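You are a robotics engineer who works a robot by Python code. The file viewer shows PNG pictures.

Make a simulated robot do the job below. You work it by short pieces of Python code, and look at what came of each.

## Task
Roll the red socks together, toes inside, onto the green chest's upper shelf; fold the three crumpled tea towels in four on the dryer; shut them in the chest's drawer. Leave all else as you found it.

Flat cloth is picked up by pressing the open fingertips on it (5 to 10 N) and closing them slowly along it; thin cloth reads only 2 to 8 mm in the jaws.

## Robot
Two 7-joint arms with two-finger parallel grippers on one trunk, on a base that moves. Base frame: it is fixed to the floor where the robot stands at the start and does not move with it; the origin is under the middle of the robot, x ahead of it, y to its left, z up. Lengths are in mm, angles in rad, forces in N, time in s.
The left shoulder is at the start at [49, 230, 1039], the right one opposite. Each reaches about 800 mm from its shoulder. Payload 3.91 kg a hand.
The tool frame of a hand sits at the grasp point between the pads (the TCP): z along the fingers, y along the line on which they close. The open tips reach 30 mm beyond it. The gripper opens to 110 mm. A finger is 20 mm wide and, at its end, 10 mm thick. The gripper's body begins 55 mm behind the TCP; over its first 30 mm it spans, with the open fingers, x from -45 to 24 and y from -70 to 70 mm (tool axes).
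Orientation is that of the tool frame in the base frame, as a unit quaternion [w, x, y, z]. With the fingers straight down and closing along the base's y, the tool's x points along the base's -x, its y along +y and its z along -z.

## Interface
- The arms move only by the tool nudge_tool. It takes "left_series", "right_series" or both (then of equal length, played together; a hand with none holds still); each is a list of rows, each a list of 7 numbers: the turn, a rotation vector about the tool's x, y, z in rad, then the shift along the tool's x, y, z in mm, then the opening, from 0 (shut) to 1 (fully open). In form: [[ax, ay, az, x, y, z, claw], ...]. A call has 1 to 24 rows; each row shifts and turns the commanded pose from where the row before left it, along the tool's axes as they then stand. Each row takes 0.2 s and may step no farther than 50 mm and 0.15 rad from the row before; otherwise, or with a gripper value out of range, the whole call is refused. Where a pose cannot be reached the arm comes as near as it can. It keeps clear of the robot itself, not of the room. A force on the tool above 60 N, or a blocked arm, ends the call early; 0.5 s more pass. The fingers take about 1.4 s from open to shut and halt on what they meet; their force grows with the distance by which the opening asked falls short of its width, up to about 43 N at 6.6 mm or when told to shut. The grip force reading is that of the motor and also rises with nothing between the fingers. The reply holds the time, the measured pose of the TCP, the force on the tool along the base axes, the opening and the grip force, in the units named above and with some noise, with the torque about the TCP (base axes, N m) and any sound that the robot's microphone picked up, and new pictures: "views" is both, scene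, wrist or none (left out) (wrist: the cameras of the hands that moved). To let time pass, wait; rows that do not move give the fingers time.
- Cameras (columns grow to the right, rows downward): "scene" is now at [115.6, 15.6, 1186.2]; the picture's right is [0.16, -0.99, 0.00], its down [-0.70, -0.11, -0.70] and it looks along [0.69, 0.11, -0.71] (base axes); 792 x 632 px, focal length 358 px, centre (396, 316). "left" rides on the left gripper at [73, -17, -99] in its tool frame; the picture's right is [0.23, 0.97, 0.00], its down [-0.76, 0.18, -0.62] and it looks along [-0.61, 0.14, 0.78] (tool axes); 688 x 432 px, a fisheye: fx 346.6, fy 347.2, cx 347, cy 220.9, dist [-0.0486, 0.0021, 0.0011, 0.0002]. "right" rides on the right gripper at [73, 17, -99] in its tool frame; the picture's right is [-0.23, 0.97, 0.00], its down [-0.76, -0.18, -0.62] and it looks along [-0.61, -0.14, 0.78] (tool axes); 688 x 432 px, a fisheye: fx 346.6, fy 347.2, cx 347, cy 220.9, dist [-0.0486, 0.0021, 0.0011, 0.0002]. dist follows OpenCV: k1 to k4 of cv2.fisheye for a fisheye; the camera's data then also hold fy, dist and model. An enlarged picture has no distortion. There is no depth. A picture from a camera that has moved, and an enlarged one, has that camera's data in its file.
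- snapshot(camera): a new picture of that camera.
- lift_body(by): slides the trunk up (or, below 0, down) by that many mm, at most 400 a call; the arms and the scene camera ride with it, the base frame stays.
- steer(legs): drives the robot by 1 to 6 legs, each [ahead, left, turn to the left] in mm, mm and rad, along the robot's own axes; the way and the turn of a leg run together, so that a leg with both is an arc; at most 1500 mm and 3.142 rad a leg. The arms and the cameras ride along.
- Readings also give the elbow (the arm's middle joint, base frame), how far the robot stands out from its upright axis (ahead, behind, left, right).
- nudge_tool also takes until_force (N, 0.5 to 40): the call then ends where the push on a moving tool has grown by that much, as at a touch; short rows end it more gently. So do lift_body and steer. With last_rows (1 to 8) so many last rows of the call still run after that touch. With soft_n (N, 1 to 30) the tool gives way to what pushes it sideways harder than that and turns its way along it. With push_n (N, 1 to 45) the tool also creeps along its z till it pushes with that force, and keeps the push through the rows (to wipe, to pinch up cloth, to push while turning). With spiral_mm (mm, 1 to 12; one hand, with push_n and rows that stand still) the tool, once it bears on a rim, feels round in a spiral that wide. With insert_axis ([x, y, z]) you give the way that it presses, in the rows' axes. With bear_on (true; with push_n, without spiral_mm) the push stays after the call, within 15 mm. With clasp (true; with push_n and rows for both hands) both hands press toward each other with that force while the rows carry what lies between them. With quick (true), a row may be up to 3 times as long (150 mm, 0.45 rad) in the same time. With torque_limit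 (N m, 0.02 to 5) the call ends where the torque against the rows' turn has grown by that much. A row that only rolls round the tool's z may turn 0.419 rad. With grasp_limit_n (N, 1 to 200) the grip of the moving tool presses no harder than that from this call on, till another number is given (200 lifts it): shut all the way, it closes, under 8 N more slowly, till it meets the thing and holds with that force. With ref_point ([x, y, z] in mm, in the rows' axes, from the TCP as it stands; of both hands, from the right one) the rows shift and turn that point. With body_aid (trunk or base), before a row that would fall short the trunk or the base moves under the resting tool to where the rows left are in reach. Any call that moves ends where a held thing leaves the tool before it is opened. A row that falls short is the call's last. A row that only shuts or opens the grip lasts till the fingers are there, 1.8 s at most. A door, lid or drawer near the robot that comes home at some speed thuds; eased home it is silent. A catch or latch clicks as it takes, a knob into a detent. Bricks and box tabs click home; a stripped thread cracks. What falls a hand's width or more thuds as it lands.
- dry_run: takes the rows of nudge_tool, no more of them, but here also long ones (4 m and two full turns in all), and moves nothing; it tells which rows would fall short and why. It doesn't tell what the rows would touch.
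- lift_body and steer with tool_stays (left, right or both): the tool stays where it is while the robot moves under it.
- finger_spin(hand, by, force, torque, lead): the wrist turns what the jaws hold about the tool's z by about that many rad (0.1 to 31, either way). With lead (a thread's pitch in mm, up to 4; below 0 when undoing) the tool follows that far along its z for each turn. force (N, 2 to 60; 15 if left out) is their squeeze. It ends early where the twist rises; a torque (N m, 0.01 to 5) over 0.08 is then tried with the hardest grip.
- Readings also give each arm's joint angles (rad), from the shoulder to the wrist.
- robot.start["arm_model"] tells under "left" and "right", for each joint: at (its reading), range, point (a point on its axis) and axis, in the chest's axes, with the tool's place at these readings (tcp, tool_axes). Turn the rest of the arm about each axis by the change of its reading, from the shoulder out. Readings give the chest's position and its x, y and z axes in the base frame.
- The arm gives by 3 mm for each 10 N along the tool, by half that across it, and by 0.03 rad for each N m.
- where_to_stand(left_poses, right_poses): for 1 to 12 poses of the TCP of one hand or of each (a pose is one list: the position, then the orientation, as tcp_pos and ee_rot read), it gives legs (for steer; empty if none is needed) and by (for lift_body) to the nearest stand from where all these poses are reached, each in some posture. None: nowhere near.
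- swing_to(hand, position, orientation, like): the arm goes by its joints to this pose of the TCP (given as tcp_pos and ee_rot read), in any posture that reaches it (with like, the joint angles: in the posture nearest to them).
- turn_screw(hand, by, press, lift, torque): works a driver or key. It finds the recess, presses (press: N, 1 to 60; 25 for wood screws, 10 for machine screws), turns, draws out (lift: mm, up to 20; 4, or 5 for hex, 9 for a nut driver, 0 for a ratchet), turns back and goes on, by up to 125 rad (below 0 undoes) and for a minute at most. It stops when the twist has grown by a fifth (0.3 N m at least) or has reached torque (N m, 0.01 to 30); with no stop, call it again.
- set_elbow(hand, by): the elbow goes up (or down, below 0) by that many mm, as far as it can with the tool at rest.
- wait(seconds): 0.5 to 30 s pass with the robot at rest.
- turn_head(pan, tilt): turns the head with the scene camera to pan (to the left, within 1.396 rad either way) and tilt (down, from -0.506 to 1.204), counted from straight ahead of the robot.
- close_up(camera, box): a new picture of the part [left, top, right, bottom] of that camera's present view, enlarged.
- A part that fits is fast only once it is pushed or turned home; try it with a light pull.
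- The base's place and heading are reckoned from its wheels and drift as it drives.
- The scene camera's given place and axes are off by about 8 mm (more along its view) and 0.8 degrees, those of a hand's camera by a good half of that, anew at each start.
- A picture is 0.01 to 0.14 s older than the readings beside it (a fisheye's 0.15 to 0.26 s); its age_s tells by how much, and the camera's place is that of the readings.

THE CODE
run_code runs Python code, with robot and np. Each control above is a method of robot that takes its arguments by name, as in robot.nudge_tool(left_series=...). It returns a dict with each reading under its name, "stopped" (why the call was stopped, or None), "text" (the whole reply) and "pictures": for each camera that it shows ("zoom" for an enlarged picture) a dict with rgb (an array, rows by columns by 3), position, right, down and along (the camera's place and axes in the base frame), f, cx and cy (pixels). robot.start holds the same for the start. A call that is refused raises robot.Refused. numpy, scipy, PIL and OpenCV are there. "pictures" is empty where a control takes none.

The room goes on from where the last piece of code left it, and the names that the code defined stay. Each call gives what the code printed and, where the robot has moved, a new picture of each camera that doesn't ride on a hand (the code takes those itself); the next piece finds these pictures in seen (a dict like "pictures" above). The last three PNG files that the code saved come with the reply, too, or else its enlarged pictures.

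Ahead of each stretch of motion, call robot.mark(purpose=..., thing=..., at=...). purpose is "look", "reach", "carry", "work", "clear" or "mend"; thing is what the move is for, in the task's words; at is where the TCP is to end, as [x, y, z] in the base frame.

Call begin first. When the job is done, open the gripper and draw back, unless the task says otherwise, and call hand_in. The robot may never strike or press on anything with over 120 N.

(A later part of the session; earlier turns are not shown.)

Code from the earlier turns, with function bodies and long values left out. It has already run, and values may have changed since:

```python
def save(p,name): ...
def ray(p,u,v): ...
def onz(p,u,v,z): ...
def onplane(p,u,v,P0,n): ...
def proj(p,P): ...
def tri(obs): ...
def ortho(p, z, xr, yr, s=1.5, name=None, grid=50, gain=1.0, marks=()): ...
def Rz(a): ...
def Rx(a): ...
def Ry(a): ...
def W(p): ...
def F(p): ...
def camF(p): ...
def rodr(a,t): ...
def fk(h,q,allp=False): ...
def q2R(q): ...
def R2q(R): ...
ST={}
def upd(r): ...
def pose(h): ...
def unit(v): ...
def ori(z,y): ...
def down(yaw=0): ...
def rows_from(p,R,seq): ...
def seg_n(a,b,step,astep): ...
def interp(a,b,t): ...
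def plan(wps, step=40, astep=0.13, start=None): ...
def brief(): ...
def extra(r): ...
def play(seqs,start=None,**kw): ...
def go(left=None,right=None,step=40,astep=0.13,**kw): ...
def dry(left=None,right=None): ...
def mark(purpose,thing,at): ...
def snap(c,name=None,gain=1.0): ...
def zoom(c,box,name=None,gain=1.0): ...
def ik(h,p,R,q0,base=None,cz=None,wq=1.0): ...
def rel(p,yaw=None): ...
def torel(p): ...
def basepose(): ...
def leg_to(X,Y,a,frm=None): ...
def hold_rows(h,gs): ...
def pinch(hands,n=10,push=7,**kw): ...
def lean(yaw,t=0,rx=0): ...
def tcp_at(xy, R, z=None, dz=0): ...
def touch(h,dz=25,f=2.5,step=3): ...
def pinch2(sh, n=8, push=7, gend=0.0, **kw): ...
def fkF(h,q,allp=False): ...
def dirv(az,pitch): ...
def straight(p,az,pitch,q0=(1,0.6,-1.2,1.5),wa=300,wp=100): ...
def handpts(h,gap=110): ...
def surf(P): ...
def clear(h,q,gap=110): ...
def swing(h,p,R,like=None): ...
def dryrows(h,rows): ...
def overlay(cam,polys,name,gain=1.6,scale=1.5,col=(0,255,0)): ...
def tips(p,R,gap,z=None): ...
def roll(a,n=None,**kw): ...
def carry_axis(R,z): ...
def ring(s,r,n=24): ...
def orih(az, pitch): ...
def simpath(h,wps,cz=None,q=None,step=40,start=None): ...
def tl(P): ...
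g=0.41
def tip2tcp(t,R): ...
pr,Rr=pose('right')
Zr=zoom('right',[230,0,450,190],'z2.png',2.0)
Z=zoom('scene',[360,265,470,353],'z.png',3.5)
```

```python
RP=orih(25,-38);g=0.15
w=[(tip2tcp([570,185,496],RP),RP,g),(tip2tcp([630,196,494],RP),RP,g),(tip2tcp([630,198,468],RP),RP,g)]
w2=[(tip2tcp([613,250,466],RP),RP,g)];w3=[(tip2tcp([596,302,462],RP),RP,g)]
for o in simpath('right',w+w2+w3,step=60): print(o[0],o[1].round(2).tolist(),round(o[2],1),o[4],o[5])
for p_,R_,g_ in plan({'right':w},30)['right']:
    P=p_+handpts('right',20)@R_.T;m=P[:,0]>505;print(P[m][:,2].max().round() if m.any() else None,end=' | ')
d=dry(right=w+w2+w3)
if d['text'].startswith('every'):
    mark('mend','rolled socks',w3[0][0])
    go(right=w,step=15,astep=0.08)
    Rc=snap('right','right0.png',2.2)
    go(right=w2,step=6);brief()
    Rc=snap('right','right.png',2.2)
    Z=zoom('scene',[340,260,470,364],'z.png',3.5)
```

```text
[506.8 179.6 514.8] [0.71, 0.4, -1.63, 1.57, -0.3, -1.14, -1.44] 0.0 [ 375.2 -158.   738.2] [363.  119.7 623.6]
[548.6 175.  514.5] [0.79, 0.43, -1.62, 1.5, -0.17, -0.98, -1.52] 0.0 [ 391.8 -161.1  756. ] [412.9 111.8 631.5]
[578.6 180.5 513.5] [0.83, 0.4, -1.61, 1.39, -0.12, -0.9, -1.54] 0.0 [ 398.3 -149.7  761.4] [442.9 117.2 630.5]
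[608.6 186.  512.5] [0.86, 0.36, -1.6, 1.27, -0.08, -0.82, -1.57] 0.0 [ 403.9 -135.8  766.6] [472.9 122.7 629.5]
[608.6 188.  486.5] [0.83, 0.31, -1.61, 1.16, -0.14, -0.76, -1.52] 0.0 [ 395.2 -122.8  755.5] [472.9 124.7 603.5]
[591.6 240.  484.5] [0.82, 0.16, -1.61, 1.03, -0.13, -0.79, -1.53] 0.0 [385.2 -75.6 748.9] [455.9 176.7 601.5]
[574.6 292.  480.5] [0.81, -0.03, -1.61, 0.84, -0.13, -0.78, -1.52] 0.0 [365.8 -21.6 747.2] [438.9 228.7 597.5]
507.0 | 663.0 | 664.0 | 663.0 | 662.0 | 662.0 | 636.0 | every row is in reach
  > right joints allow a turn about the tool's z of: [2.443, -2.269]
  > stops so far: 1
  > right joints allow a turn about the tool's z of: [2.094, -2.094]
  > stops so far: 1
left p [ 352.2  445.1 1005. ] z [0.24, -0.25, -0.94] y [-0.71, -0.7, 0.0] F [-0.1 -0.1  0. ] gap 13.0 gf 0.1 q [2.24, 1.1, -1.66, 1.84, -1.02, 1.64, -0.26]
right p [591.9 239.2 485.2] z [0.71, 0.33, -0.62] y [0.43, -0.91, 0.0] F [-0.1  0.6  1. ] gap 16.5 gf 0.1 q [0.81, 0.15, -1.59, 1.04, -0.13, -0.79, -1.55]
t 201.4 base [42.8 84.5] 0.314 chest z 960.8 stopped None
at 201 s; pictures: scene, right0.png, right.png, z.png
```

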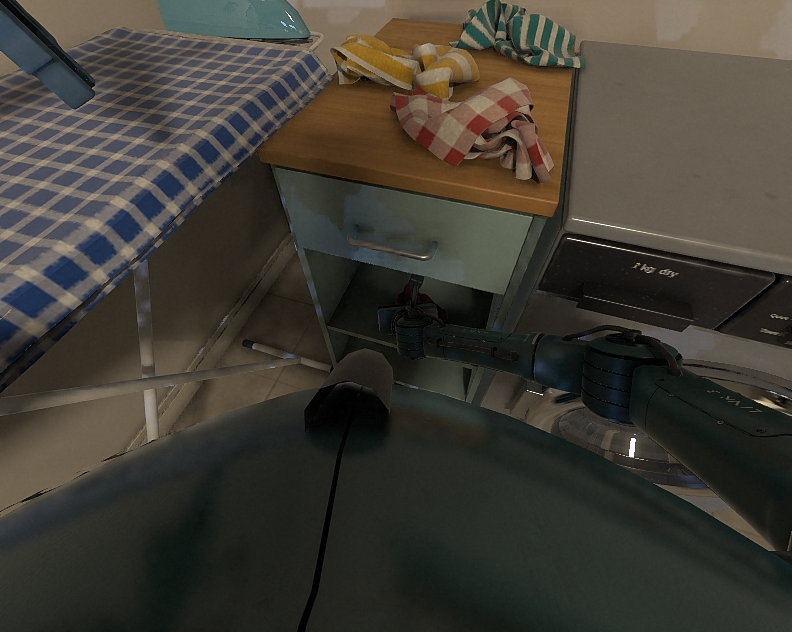

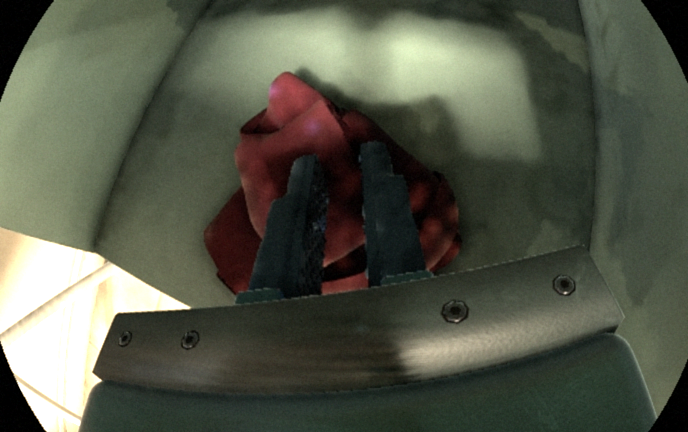

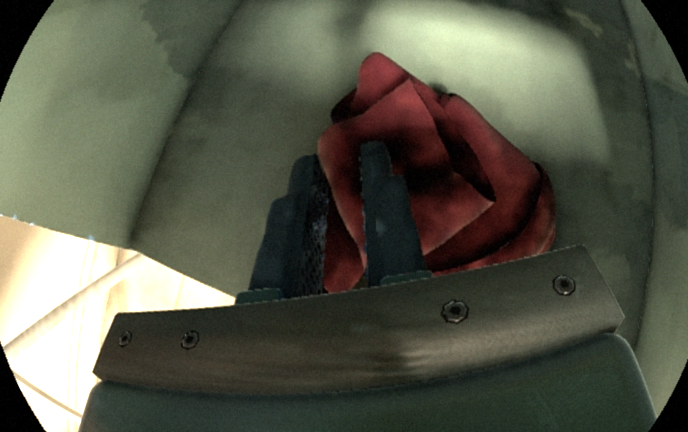

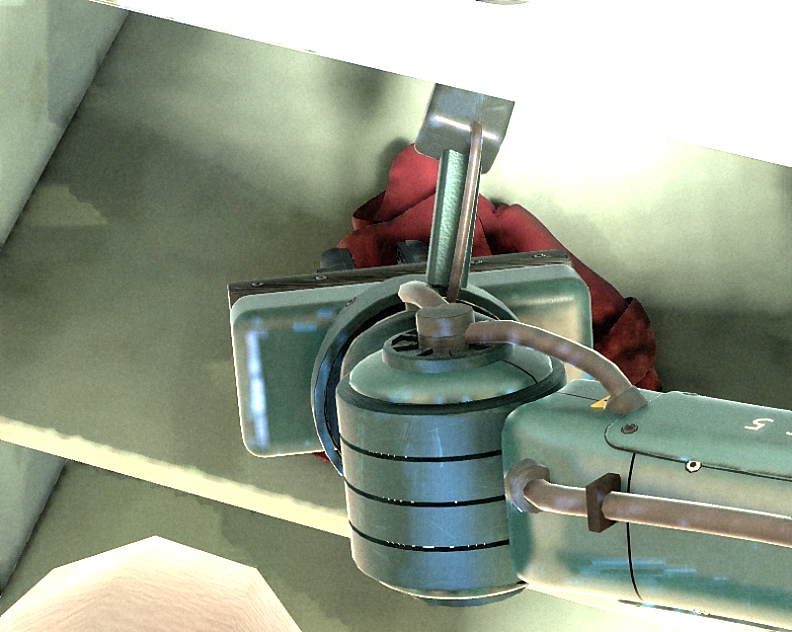

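```python
RP=orih(50,-54);g=0.38
w=[(tip2tcp([606,252,490],orih(25,-38)),orih(25,-38),0.2),(tip2tcp([568,266,470],RP),RP,g)]
w2=[(tip2tcp([568,266,425],RP),RP,g)]
for o in simpath('right',w+w2,step=60): print(o[0],o[1].round(2).tolist(),round(o[2],1),o[4],o[5])
for p_,R_,g_ in plan({'right':w},30)['right']:
    P=p_+handpts('right',40)@R_.T;m=P[:,0]>505;print(P[m][:,2].max().round() if m.any() else None,end=' | ')
mark('mend','loose sock cuff',w2[0][0])
r=upd(robot.set_elbow(hand='right',by=-30));extra(r);print(F(ST['right_elbow']))
d=dry(right=w+w2)
if d['text'].startswith('every'):
    go(right=w,step=15,astep=0.08);brief();print(F(ST['right_elbow']))
    Rc=snap('right');p,R=pose('right')
    overlay(Rc,tips(p,R,42,420),'right.png',2.2)
    Lc=snap('left');Zl=zoom('left',[290,0,450,90],'left.png',2.5)
```

```text
[584.6 242.  508.5] [0.83, 0.2, -1.58, 1.16, -0.1, -0.87, -1.58] 0.0 [391.1 -87.2 753.2] [448.9 178.8 625.5]
[577.6 244.6 504.9] [0.87, 0.22, -1.62, 1.18, 0.04, -0.8, -1.71] 0.0 [399.9 -92.2 762.7] [456.1 172.6 632. ]
[570.6 247.3 501.4] [0.92, 0.24, -1.67, 1.19, 0.2, -0.73, -1.85] 0.0 [409.1 -93.8 774. ] [464.6 168.6 638.1]
[563.6 249.9 497.8] [0.98, 0.24, -1.74, 1.18, 0.38, -0.65, -2.0] 0.0 [418.1 -91.5 786.9] [474.3 166.7 643.4]
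[556.7 252.5 494.3] [1.04, 0.22, -1.81, 1.16, 0.6, -0.59, -2.19] 0.0 [426.  -85.4 800.4] [484.9 167.  648. ]
[556.7 252.5 449.3] [0.96, 0.14, -1.83, 0.96, 0.59, -0.47, -2.21] 0.0 [407.5 -65.  778. ] [484.9 167.  603.1]
658.0 | 657.0 | 656.0 | 654.0 | 651.0 |   > stops so far: 1
[353.2 -82.4 718.1]
every row is in reach
  > right joints allow a turn about the tool's z of: [2.443, -1.745]
  > stops so far: 1
left p [ 352.3  445.2 1005.1] z [0.24, -0.25, -0.94] y [-0.71, -0.7, 0.0] F [0.2 0.1 0.1] gap 13.0 gf 0.0 q [2.24, 1.1, -1.66, 1.84, -1.02, 1.63, -0.26]
right p [557.5 253.  494.5] z [0.38, 0.45, -0.81] y [0.76, -0.65, 0.0] F [0.6 0.3 0.7] gap 41.5 gf 0.1 q [0.85, 0.23, -1.48, 1.15, 0.53, -0.68, -2.44]
t 204.7 base [42.8 84.5] 0.314 chest z 961.1 stopped None
[398.9 -98.1 760.1]
at 205 s; pictures: scene, right.png, left.png
```

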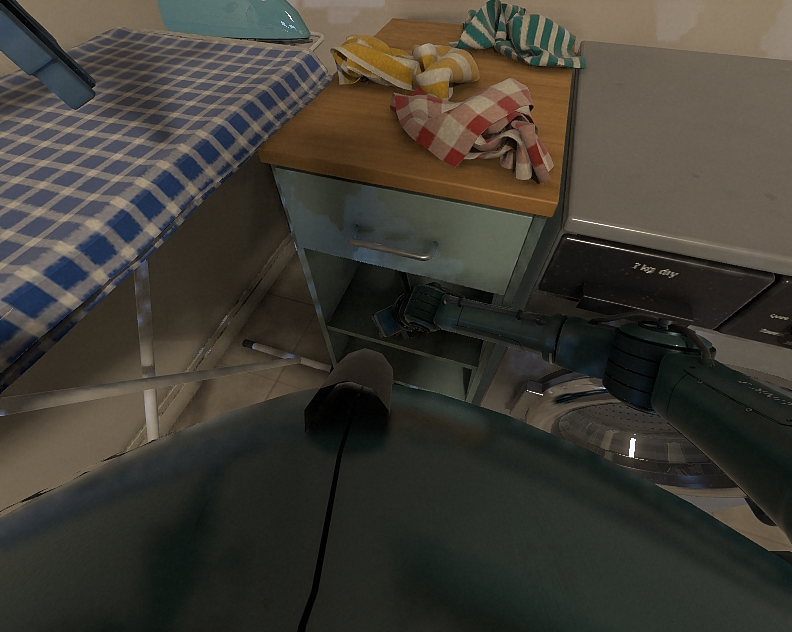

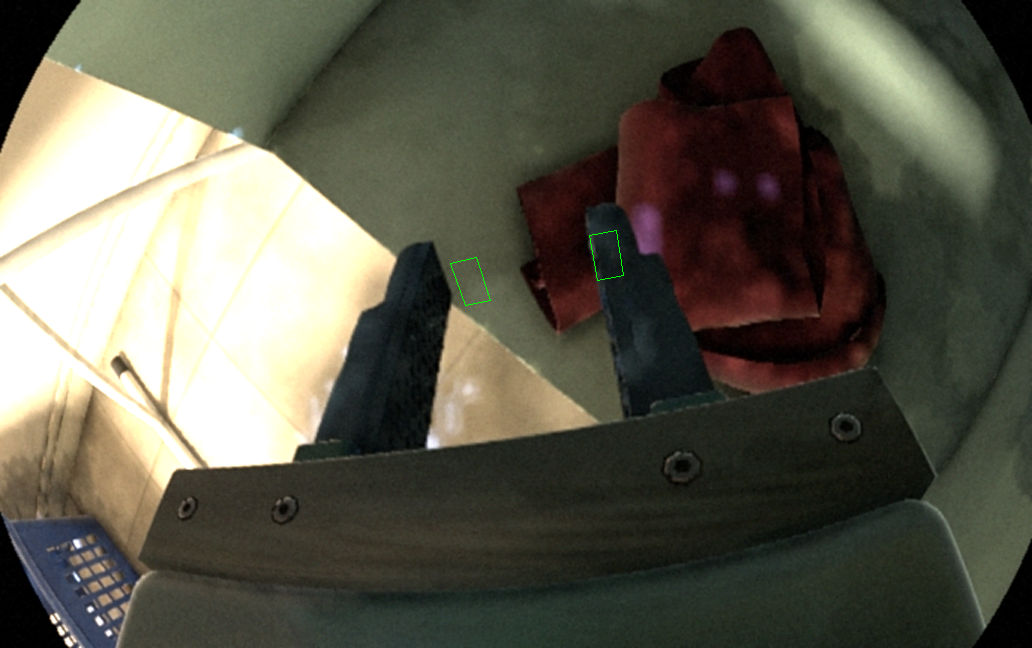

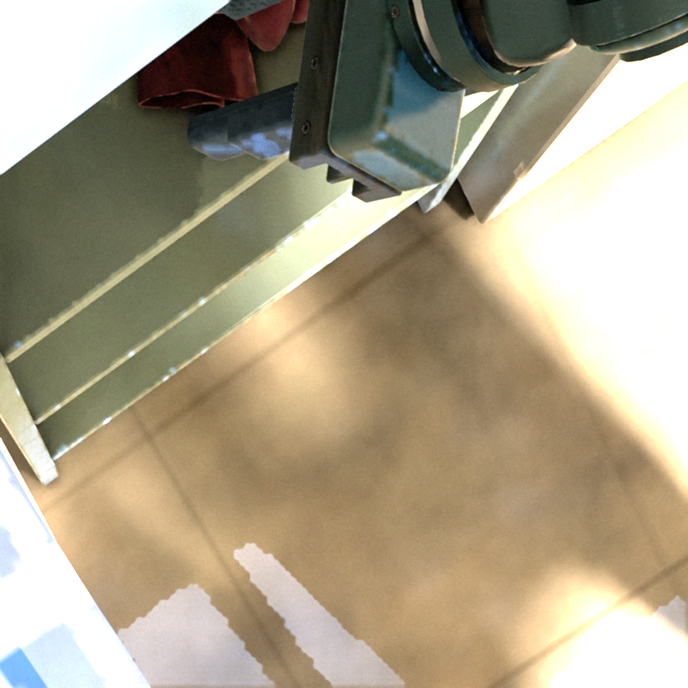

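```python
p,R=pose('right')
t=p+unit([R[0,2],R[1,2],0])*6+R[:,1]*3;t[2]=460
go(right=[(t,RP,g)],step=12)
touch('right',25,f=2.0)
pinch2({'right':1},n=7,push=6);brief();print(F(ST['right_elbow']))
Rc=snap('right','right.png',2.2)
```

```text
> right joints allow a turn about the tool's z of: [2.967, -1.571]
  > stops so far: 1
  > right joints allow a turn about the tool's z of: [2.967, -1.571]
  > stops so far: 1
  > stopped in row 5 (right hand): the force on the tool changed by as much as was asked; the commanded pose now lies on the row's line, as far along as the tool got
STOPPED stopped in row 5 (right hand): the force on the tool changed by as much as was asked; the commanded pose now lies on the row's line, as far along as the tool got
touch right [563.2 255.9 452. ] [0.6 0.4 2.1]
  > right joints allow a turn about the tool's z of: [3.316, -1.571]
  > stops so far: 1
left p [ 351.8  445.1 1005.3] z [0.24, -0.25, -0.94] y [-0.71, -0.7, 0.0] F [-0.1  0.2  0.2] gap 13.0 gf 0.0 q [2.24, 1.1, -1.66, 1.84, -1.02, 1.63, -0.26]
right p [578.3 246.5 451.4] z [0.38, 0.46, -0.81] y [0.77, -0.64, -0.01] F [-1.2 -0.3  7.1] gap 2.6 gf 42.3 q [0.84, 0.14, -1.52, 0.88, 0.65, -0.5, -2.58]
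t 209.4 base [42.8 84.5] 0.314 chest z 960.8 stopped None
[390.  -72.5 754.8]
at 209 s; pictures: scene, right.png
```

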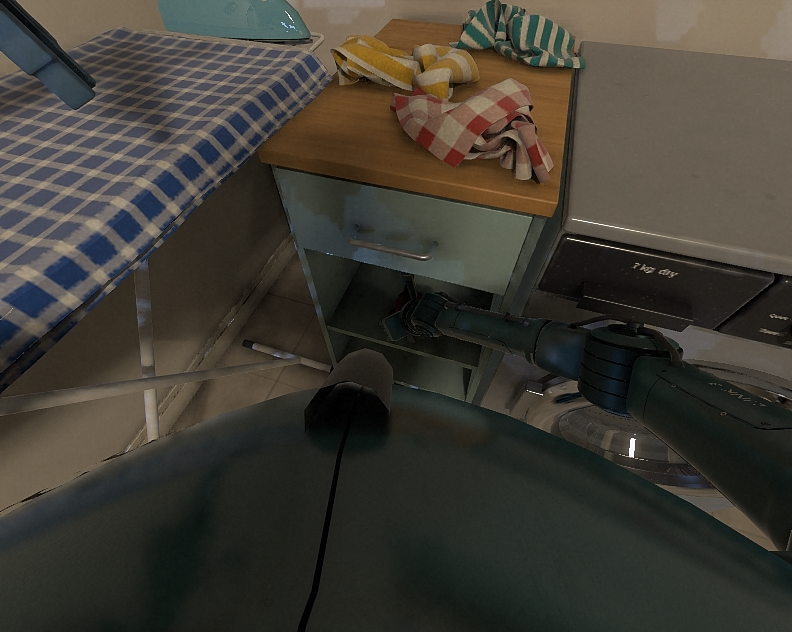

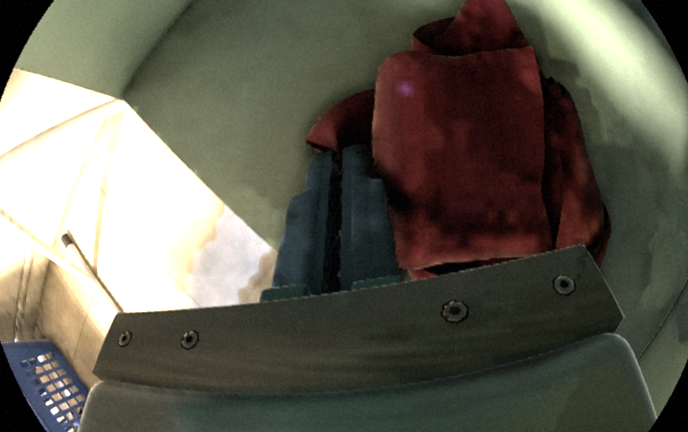

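```python
p,R=pose('right');tp=p+R[:,2]*30;print(tp)
R1=orih(35,-48);R2=orih(22,-42)
w=[(tip2tcp([tp[0],tp[1]+20,434],R1),R1,0),(tip2tcp([598,320,436],R2),R2,0)]
for o in simpath('right',w,step=60): print(o[0],o[1].round(2).tolist(),round(o[2],1),o[4],o[5])
d=dry(right=w)
if d['text'].startswith('every'):
    go(right=w,step=8,astep=0.06);brief();print(F(ST['right_elbow']))
    Rc=snap('right','right.png',2.2)
```

```text
[589.6 260.2 427.2]
[576.6 253.9 453. ] [0.8, 0.13, -1.46, 0.89, 0.44, -0.54, -2.39] 0.0 [380.1 -68.1 745.3] [493.8 170.8 602.5]
[574.9 261.3 454.7] [0.76, 0.09, -1.4, 0.89, 0.27, -0.59, -2.23] 0.0 [370.1 -60.6 737.4] [481.1 182.8 600.1]
[573.1 268.7 456.3] [0.73, 0.05, -1.36, 0.87, 0.11, -0.63, -2.09] 0.0 [360.3 -50.5 731.4] [469.1 195.7 597.6]
[575.2 290.2 456.2] [0.72, -0.08, -1.34, 0.71, -0.07, -0.65, -1.89] 0.0 [345.4 -13.8 732.8] [457.  226.4 590.6]
[577.3 311.6 456.1] [0.75, -0.26, -1.36, 0.43, -0.22, -0.62, -1.65] 0.1 [325.4  38.1 747.9] [446.4 258.7 583.3]
every row is in reach
  > right joints allow a turn about the tool's z of: [3.665, -1.571]
  > stops so far: 1
left p [ 352.3  445.2 1005.1] z [0.24, -0.24, -0.94] y [-0.71, -0.7, 0.0] F [-0.   0.1  0.1] gap 13.0 gf 0.1 q [2.24, 1.1, -1.66, 1.84, -1.02, 1.63, -0.26]
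right p [578.4 310.2 453.3] z [0.69, 0.28, -0.67] y [0.38, -0.93, 0.0] F [-0.3  0.1  0.7] gap 2.6 gf 42.7 q [0.75, -0.29, -1.34, 0.37, -0.25, -0.6, -1.65]
t 212.1 base [42.8 84.5] 0.314 chest z 960.8 stopped None
[321.9  42.9 750.2]
at 212 s; pictures: scene, right.png
```

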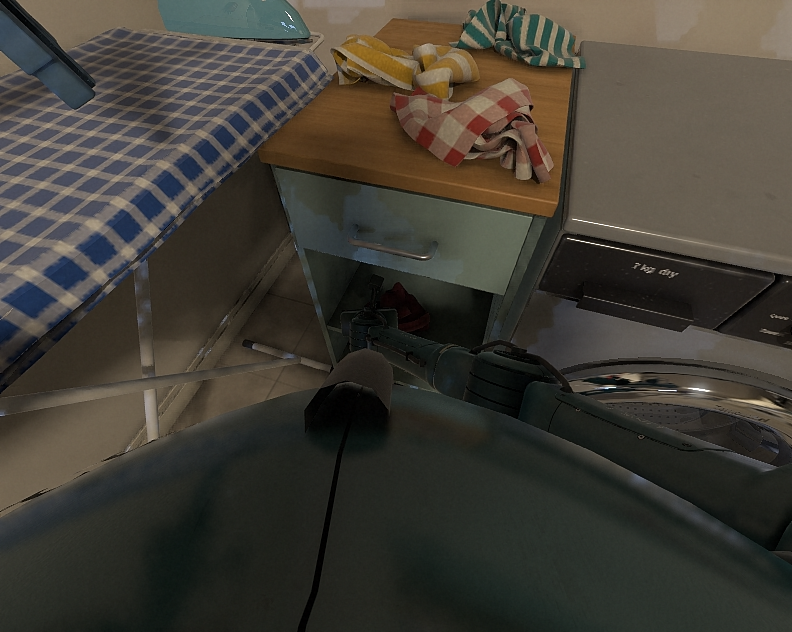

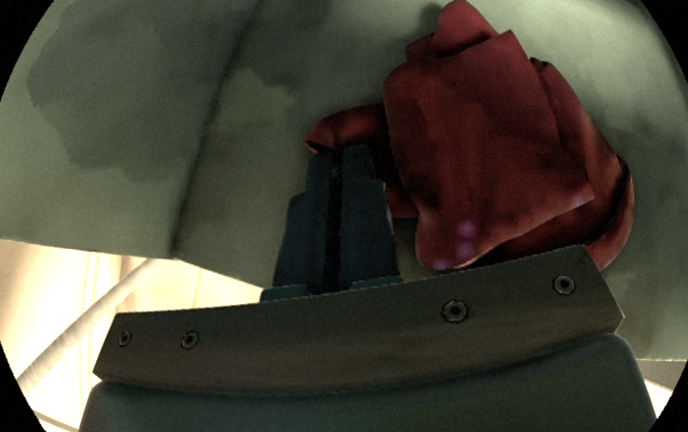

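```python
p,R=pose('right');tp=p+R[:,2]*30;tv=np.array([0.5,-0.866,0])
def T(s,z): q=tp+tv*s;q[2]=z;return q
Ra=orih(24,-38);Rb_=orih(22,-34);Rc2=orih(17,-32)
w=[(tip2tcp(T(4,462),Ra),Ra,0),(tip2tcp(T(22,488),Rb_),Rb_,0),(tip2tcp(T(60,497),Rb_),Rb_,0),(tip2tcp(T(100,495),Rc2),Rc2,0)]
for o in simpath('right',w,step=60): print(o[0],o[1].round(2).tolist(),round(o[2],1),o[4],o[5])
d=dry(right=w)
if d['text'].startswith('every'):
    go(right=w,step=7,astep=0.06);brief();print(F(ST['right_elbow']))
    Rc=snap('right','right.png',2.2)
    Z=zoom('scene',[340,260,470,364],'z.png',3.5)
```

```text
[579.4 305.4 480.5] [0.72, -0.11, -1.35, 0.72, -0.28, -0.73, -1.67] 0.1 [340.   -3.  733.8] [442.7 244.5 597.5]
[586.9 290.1 504.8] [0.71, -0.02, -1.34, 0.89, -0.35, -0.82, -1.63] 0.0 [348.5 -29.7 728.6] [440.9 231.1 611.1]
[605.9 257.2 513.8] [0.72, 0.1, -1.32, 1.02, -0.29, -0.82, -1.67] 0.0 [362.1 -64.3 729.3] [459.9 198.2 620.1]
[624.7 224.4 510.9] [0.7, 0.14, -1.3, 1.02, -0.36, -0.85, -1.59] 0.0 [362.4 -78.5 726.7] [470.6 177.3 611.6]
every row is in reach
  > right joints allow a turn about the tool's z of: [1.92, -2.269]
  > stops so far: 1
left p [ 352.3  445.1 1005.1] z [0.24, -0.25, -0.94] y [-0.71, -0.7, 0.0] F [-0.2 -0.1  0.3] gap 13.0 gf 0.0 q [2.24, 1.1, -1.66, 1.84, -1.02, 1.63, -0.26]
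right p [624.7 224.3 510.6] z [0.81, 0.25, -0.53] y [0.29, -0.96, 0.0] F [-0.4  0.5  0.8] gap 2.6 gf 42.2 q [0.7, 0.13, -1.3, 1.01, -0.36, -0.85, -1.59]
t 217.0 base [42.8 84.5] 0.314 chest z 960.9 stopped None
[362.5 -77.9 726.9]
at 217 s; pictures: scene, right.png, z.png
```

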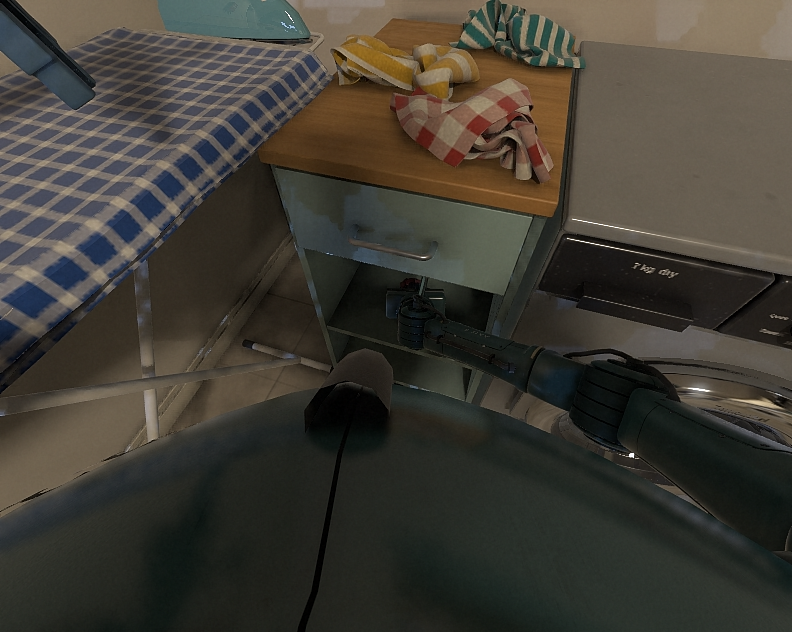

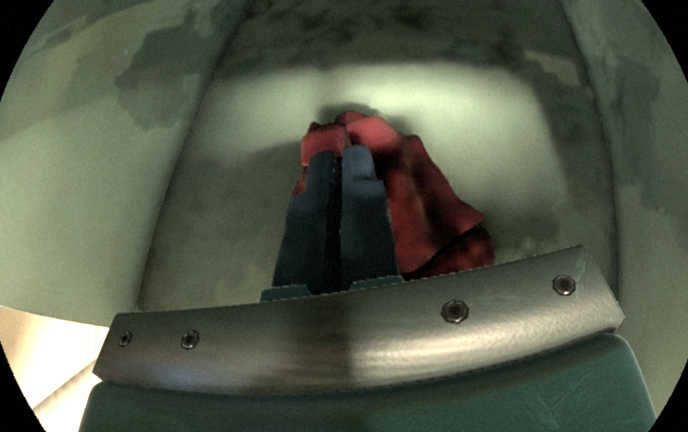

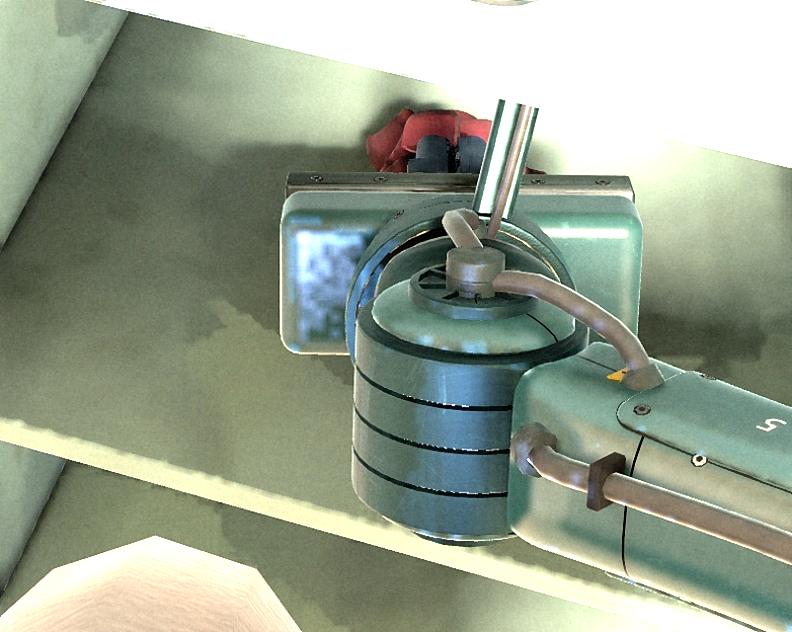

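```python
Rc2=orih(14,-33)
w=[(tip2tcp([658,208,482],Rc2),Rc2,0),(tip2tcp([664,182,468],Rc2),Rc2,0)]
for o in simpath('right',w,step=60): print(o[0],o[1].round(2).tolist(),round(o[2],1),o[4],o[5])
d=dry(right=w)
if d['text'].startswith('every'):
    go(right=w,step=6,astep=0.06,until_force=5);brief();print(F(ST['right_elbow']))
    Rc=snap('right','right.png',2.2)
    Z=zoom('scene',[360,260,490,364],'z.png',3.5)
```

```text
[633.6 201.9 498.3] [0.69, 0.16, -1.28, 0.99, -0.36, -0.85, -1.56] 0.0 [361.3 -84.4 724.9] [479.  163.4 601.9]
[639.6 175.9 484.3] [0.67, 0.21, -1.29, 0.99, -0.39, -0.8, -1.53] 0.0 [ 360.5 -100.9  722.5] [485.  137.4 587.9]
every row is in reach
  > right joints allow a turn about the tool's z of: [1.92, -2.269]
  > stops so far: 1
left p [ 352.3  445.2 1005.1] z [0.24, -0.25, -0.94] y [-0.71, -0.7, 0.0] F [ 0.2 -0.3  0.1] gap 13.0 gf 0.1 q [2.24, 1.1, -1.66, 1.84, -1.02, 1.63, -0.26]
right p [638.9 176.8 484.3] z [0.81, 0.2, -0.55] y [0.24, -0.97, 0.0] F [-0.6  0.4  1.3] gap 2.6 gf 42.8 q [0.66, 0.2, -1.28, 0.99, -0.39, -0.8, -1.53]
t 219.6 base [42.8 84.5] 0.314 chest z 960.8 stopped None
[ 360.1 -100.1  722. ]
at 220 s; pictures: scene, right.png, z.png
```

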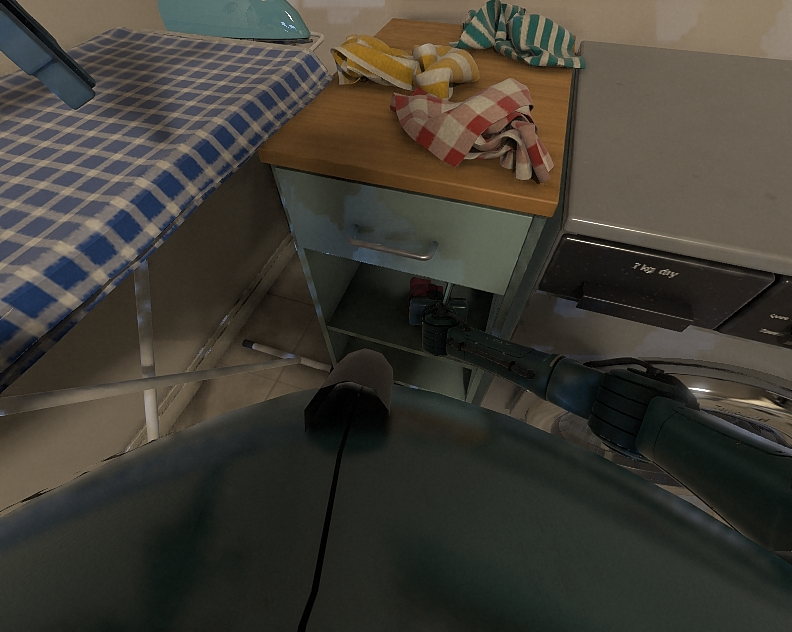

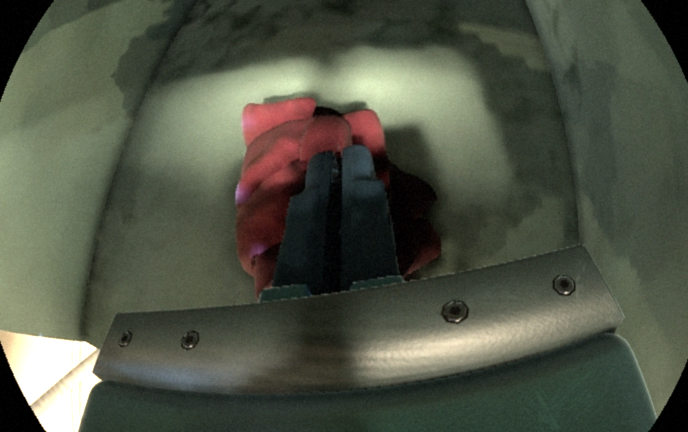

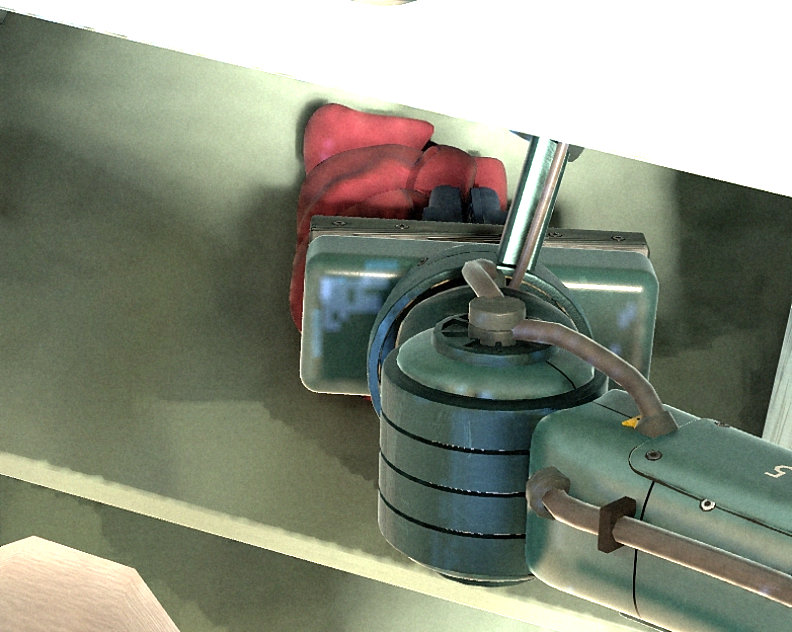

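```python
p,R=pose('right')
go(right=[(p+R[:,1]*10-[0,0,4],R,0),(p+R[:,1]*16-[0,0,5],R,0.14),(p+R[:,1]*23-[0,0,5],R,0.27)],step=5)
p,R=pose('right')
mark('clear','rolled socks',[465,185,525])
go(right=[(p+[-3,0,14],R,0.27),(p+[-14,3,30],R,0.27)],step=6)
Rc=snap('right','right0.png',2.2)
go(right=[([540,175,518],orih(15,-33),0.3),([480,175,522],orih(15,-33),0.4)],step=20);brief()
Rc=snap('right');Zr=zoom('right',[230,0,470,190],'z2.png',2.0)
Z=zoom('scene',[375,260,485,348],'z.png',3.5)
```

```text
> right joints allow a turn about the tool's z of: [1.92, -2.269]
  > stops so far: 1
  > right joints allow a turn about the tool's z of: [1.92, -2.269]
  > stops so far: 1
  > right joints allow a turn about the tool's z of: [0.698, -2.443]
  > stops so far: 1
left p [ 352.4  445.3 1005.1] z [0.24, -0.25, -0.94] y [-0.71, -0.7, 0.0] F [0.2 0.1 0.2] gap 13.0 gf 0.2 q [2.24, 1.1, -1.66, 1.84, -1.02, 1.63, -0.26]
right p [480.  175.4 521.6] z [0.81, 0.22, -0.54] y [0.26, -0.97, -0.01] F [-0.4  0.5  1.1] gap 44.1 gf 0.1 q [0.44, 0.34, -1.36, 1.61, -0.51, -1.25, -1.57]
t 226.0 base [42.8 84.5] 0.314 chest z 960.8 stopped None
at 226 s; pictures: scene, right0.png, z2.png, z.png
```

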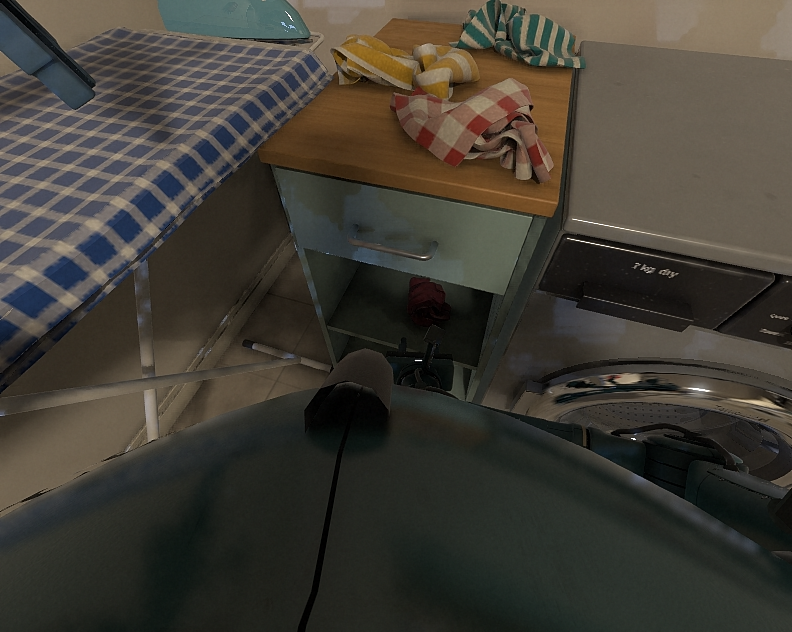

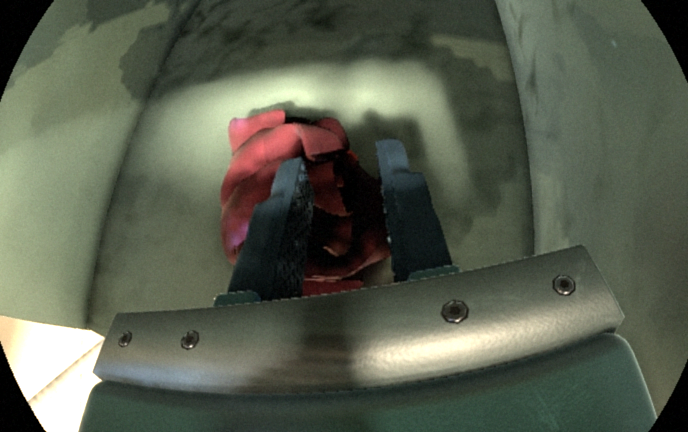

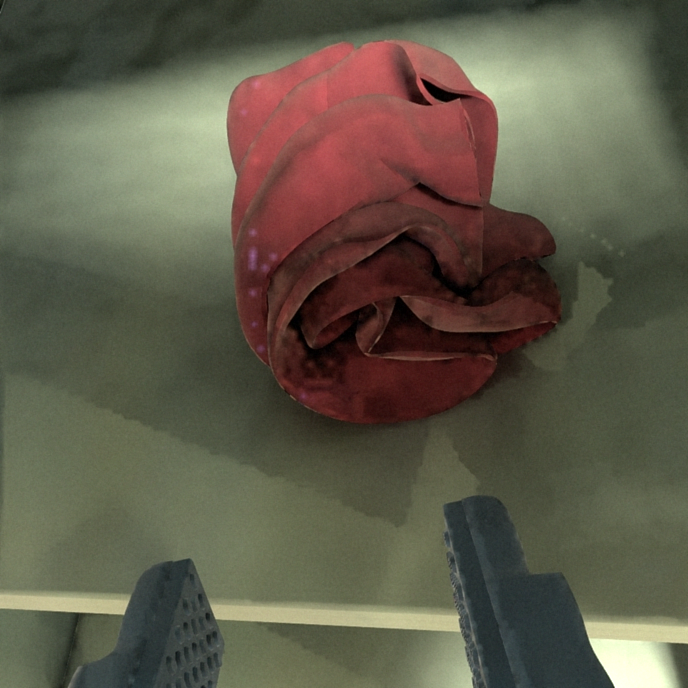

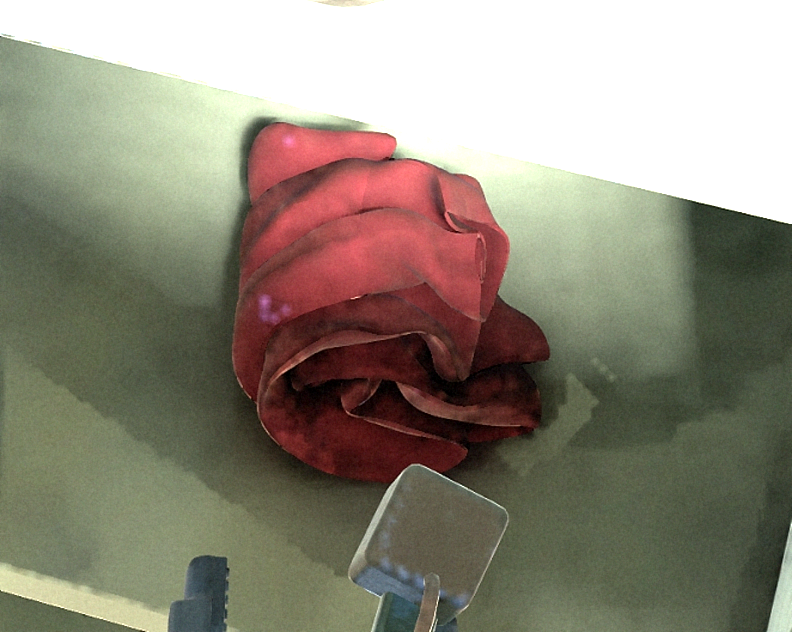

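```python
mark('clear','rolled socks',[400,120,1000])
w=[([415,150,600],orih(22,-40),0.5)]
d=dry(right=w)
go(right=w,step=25);print(F(ST['right_elbow']))
r=upd(robot.lift_body(by=230));extra(r);brief()
w=[([405,100,930],orih(45,-42),0.5),([430,20,1010],orih(70,-50),0.5)]
for o in simpath('right',w,step=60): print(o[0],o[1].round(2).tolist(),round(o[2],1),o[4],o[5])
d=dry(right=w)
```

```text
every row is in reach
  > right joints allow a turn about the tool's z of: [1.745, -2.443]
  > stops so far: 1
[ 317.3 -202.9  705. ]
  > stops so far: 1
left p [ 352.4  445.3 1233.8] z [0.24, -0.25, -0.94] y [-0.71, -0.7, 0.0] F [ 0.2 -0.   0.2] gap 13.0 gf 0.0 q [2.24, 1.1, -1.66, 1.84, -1.02, 1.63, -0.26]
right p [414.8 149.3 829.6] z [0.71, 0.28, -0.64] y [0.37, -0.93, 0.0] F [-0.1  0.5  0.9] gap 56.0 gf 0.1 q [0.44, 0.48, -1.37, 2.08, -0.32, -1.48, -1.79]
t 231.1 base [42.8 84.5] 0.314 chest z 1190.7 stopped None
[412.3 137.  854.7] [0.48, 0.58, -1.36, 2.21, -0.23, -1.45, -1.87] 0.0 [ 331.2 -225.7  953.1] [284.3  70.2 978.2]
[409.9 124.7 879.8] [0.52, 0.68, -1.34, 2.32, -0.13, -1.41, -1.94] 0.0 [ 341.3 -248.6  972.7] [ 290.1   46.  1004.5]
[407.4 112.3 904.9] [0.57, 0.78, -1.32, 2.42, -0.01, -1.35, -2.01] 0.0 [ 349.8 -271.4  995.9] [ 297.1   22.6 1030.9]
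[405. 100. 930.] [0.62, 0.87, -1.27, 2.48, 0.15, -1.27, -2.1] 6.2 [ 354.7 -291.8 1019.3] [ 309.7    3.4 1054.1]
[411.2  80.  950. ] [0.68, 1.0, -1.17, 2.48, 0.44, -1.11, -2.28] 16.0 [ 354.2 -320.4 1053.4] [ 343.   -20.9 1076.5]
[417.5  60.  970. ] [0.73, 1.14, -1.07, 2.48, 0.76, -1.0, -2.51] 15.9 [ 345.4 -347.4 1088.3] [ 368.7  -48.1 1103.5]
[423.8  40.  990. ] [0.77, 1.26, -0.99, 2.48, 1.05, -0.94, -2.74] 10.7 [ 331.7 -368.7 1119.2] [ 384.6  -73.  1130.2]
[ 430.   20. 1010.] [0.82, 1.37, -0.93, 2.48, 1.3, -0.92, -2.96] 2.8 [ 315.4 -385.  1146.4] [ 393.2  -94.8 1155.6]
right hand would fall short: row 2 (row 2: joint 4 at its end (1 is at the shoulder); short by 112.0 mm and 0.436 rad; another posture of the arm reaches the last pose; with body_aid the robot looks for a place from which the rows are in reach)
at 231 s; pictures: scene
```

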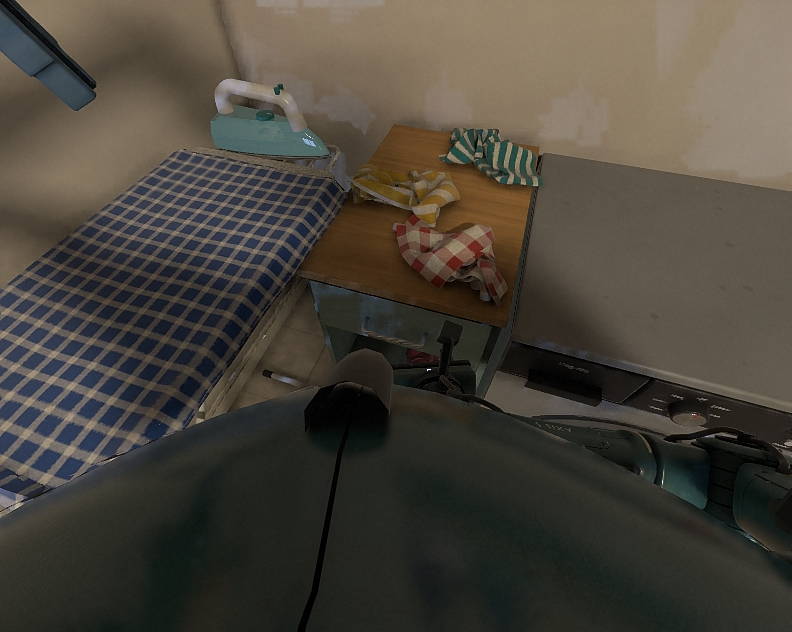

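```python
a=np.degrees(basepose()[2])
w=[([445,135,930],orih(40,-28),0.5),(rel([420,-100,1000]),orih(a+45,-20),0.5),(rel([450,-120,1030]),orih(a+85,-30),0.5),(rel([430,-200,1060]),lean(a-90,15),0.5)]
for o in simpath('right',w,step=80)[::2]: print(o[0],o[1].round(2).tolist(),round(o[2],1),o[4],o[5])
d=dry(right=w)
if d['text'].startswith('every'):
    mark('reach','red checked tea towel',[570,-435,1060])
    go(right=w,step=35,astep=0.14);brief()
    l=leg_to(132,-225,0.0);print(l)
    r=upd(robot.steer(legs=[l]));extra(r);brief()
    Sc=snap('scene');Lc=snap('left','left.png',1.4)
    Z=zoom('scene',[90,200,290,360],'z.png',1.6)
```

```text
[424.9 144.6 863.1] [0.49, 0.58, -1.36, 2.19, -0.3, -1.4, -1.85] 0.0 [ 333.9 -224.7  954.5] [289.4  72.  974.9]
[445. 135. 930.] [0.61, 0.78, -1.32, 2.35, -0.21, -1.17, -1.94] 0.0 [ 355.3 -270.4 1000.6] [ 316.5   27.2 1019.3]
[459.1 127.  965. ] [0.71, 0.96, -1.3, 2.38, -0.05, -0.85, -2.0] 0.0 [ 360.8 -309.6 1047.4] [ 351.4   -9.1 1042.3]
[ 473.1  119.1 1000. ] [0.87, 1.11, -1.32, 2.34, 0.15, -0.5, -2.11] 0.0 [ 360.2 -337.5 1094.4] [ 392.  -40. 1065.]
[ 484.7  115.8 1010. ] [1.49, 1.15, -1.87, 2.22, 0.66, -0.17, -2.48] 0.1 [ 383.7 -335.3 1171.9] [ 442.2  -53.4 1085.1]
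[ 496.3  112.6 1020. ] [2.1, 0.91, -2.54, 2.06, 0.54, 0.27, -2.21] 0.0 [ 407.2 -288.8 1276.1] [ 494.1  -57.1 1105.4]
[ 507.8  109.3 1030. ] [2.12, 0.82, -2.54, 1.87, 0.18, 0.58, -1.89] 0.0 [ 416.1 -266.1 1291.1] [ 544.8  -51.  1125. ]
[ 509.5   85.8 1038.6] [2.24, 0.83, -2.54, 1.9, -0.25, 0.63, -1.46] 0.0 [ 402.7 -272.5 1312.1] [ 543.2  -49.3 1167.8]
[ 511.1   62.3 1047.1] [2.33, 0.8, -2.54, 1.91, -0.56, 0.74, -1.16] 0.0 [ 392.8 -270.1 1332.6] [ 539.1  -41.  1204.2]
[ 512.7   38.8 1055.7] [2.41, 0.76, -2.54, 1.91, -0.75, 0.89, -0.98] 0.0 [ 385.5 -260.9 1352.3] [ 532.6  -27.7 1232.6]
every row is in reach
  > right joints allow a turn about the tool's z of: [3.84, -2.269]
  > stops so far: 1
left p [ 352.4  445.2 1234.9] z [0.24, -0.25, -0.94] y [-0.71, -0.7, 0.0] F [0.2 0.3 0.1] gap 13.0 gf 0.0 q [2.24, 1.1, -1.66, 1.84, -1.02, 1.63, -0.26]
right p [ 514.1   27.2 1060.3] z [-0.08, 0.25, -0.97] y [0.95, 0.31, 0.0] F [ 0.4  0.3 -0.2] gap 56.0 gf 0.1 q [2.45, 0.7, -2.56, 1.92, -0.79, 0.94, -0.94]
t 236.1 base [42.8 84.5] 0.314 chest z 1191.6 stopped None
[39.89712473591671, -320.9239700209742, -0.314]
  > stops so far: 1
left p [ 539.    30.8 1234.8] z [0.15, -0.31, -0.94] y [-0.9, -0.44, 0.0] F [ 0.3 -0.2  0.2] gap 13.0 gf 0.1 q [2.24, 1.1, -1.66, 1.84, -1.02, 1.63, -0.26]
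right p [ 558.8 -417.2 1060.5] z [0.0, 0.26, -0.97] y [1.0, -0.01, 0.0] F [ 0.4 -0.1  0.1] gap 56.0 gf 0.0 q [2.45, 0.7, -2.56, 1.92, -0.79, 0.94, -0.94]
t 239.5 base [ 134. -220.] -0.011 chest z 1191.5 stopped None
at 240 s; pictures: scene, left.png, z.png
```

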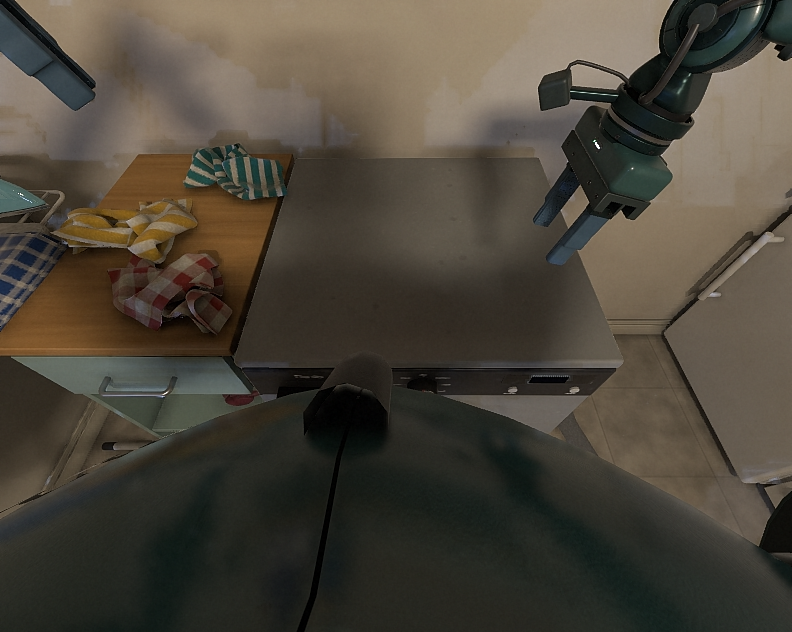

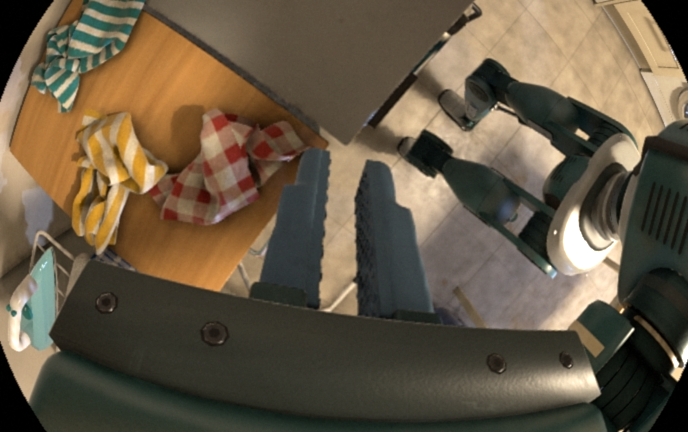

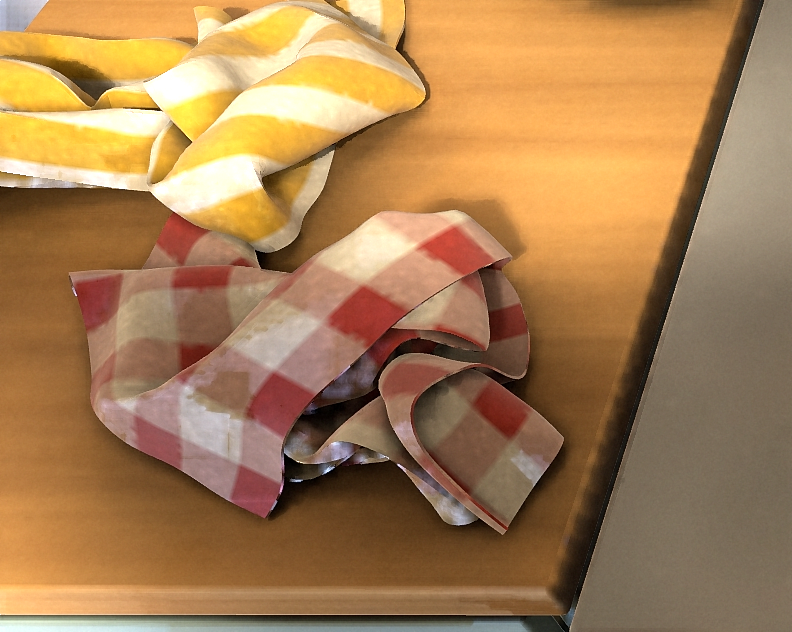

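```python
for nm,u,v in [('FL',236,360),('FR',621,361),('BR',538,157),('BL',296,158),('chFR',230,350)]: print(nm,onz(Sc,u,v,851))
Z=zoom('scene',[100,240,240,352],'z.png',1.9)
Zl=zoom('left',[140,80,320,250],'left.png',1.3)
Zr=zoom('right',[300,0,688,200],'right.png',1.3)
```

```text
FL [501.3  20.1 851. ]
FR [ 492.6 -555.9  851. ]
BR [1042.6 -565.5  851. ]
BL [1045.2   11.9  851. ]
chFR [518.7  33.5 851. ]
at 240 s; pictures: z.png, left.png, right.png
```

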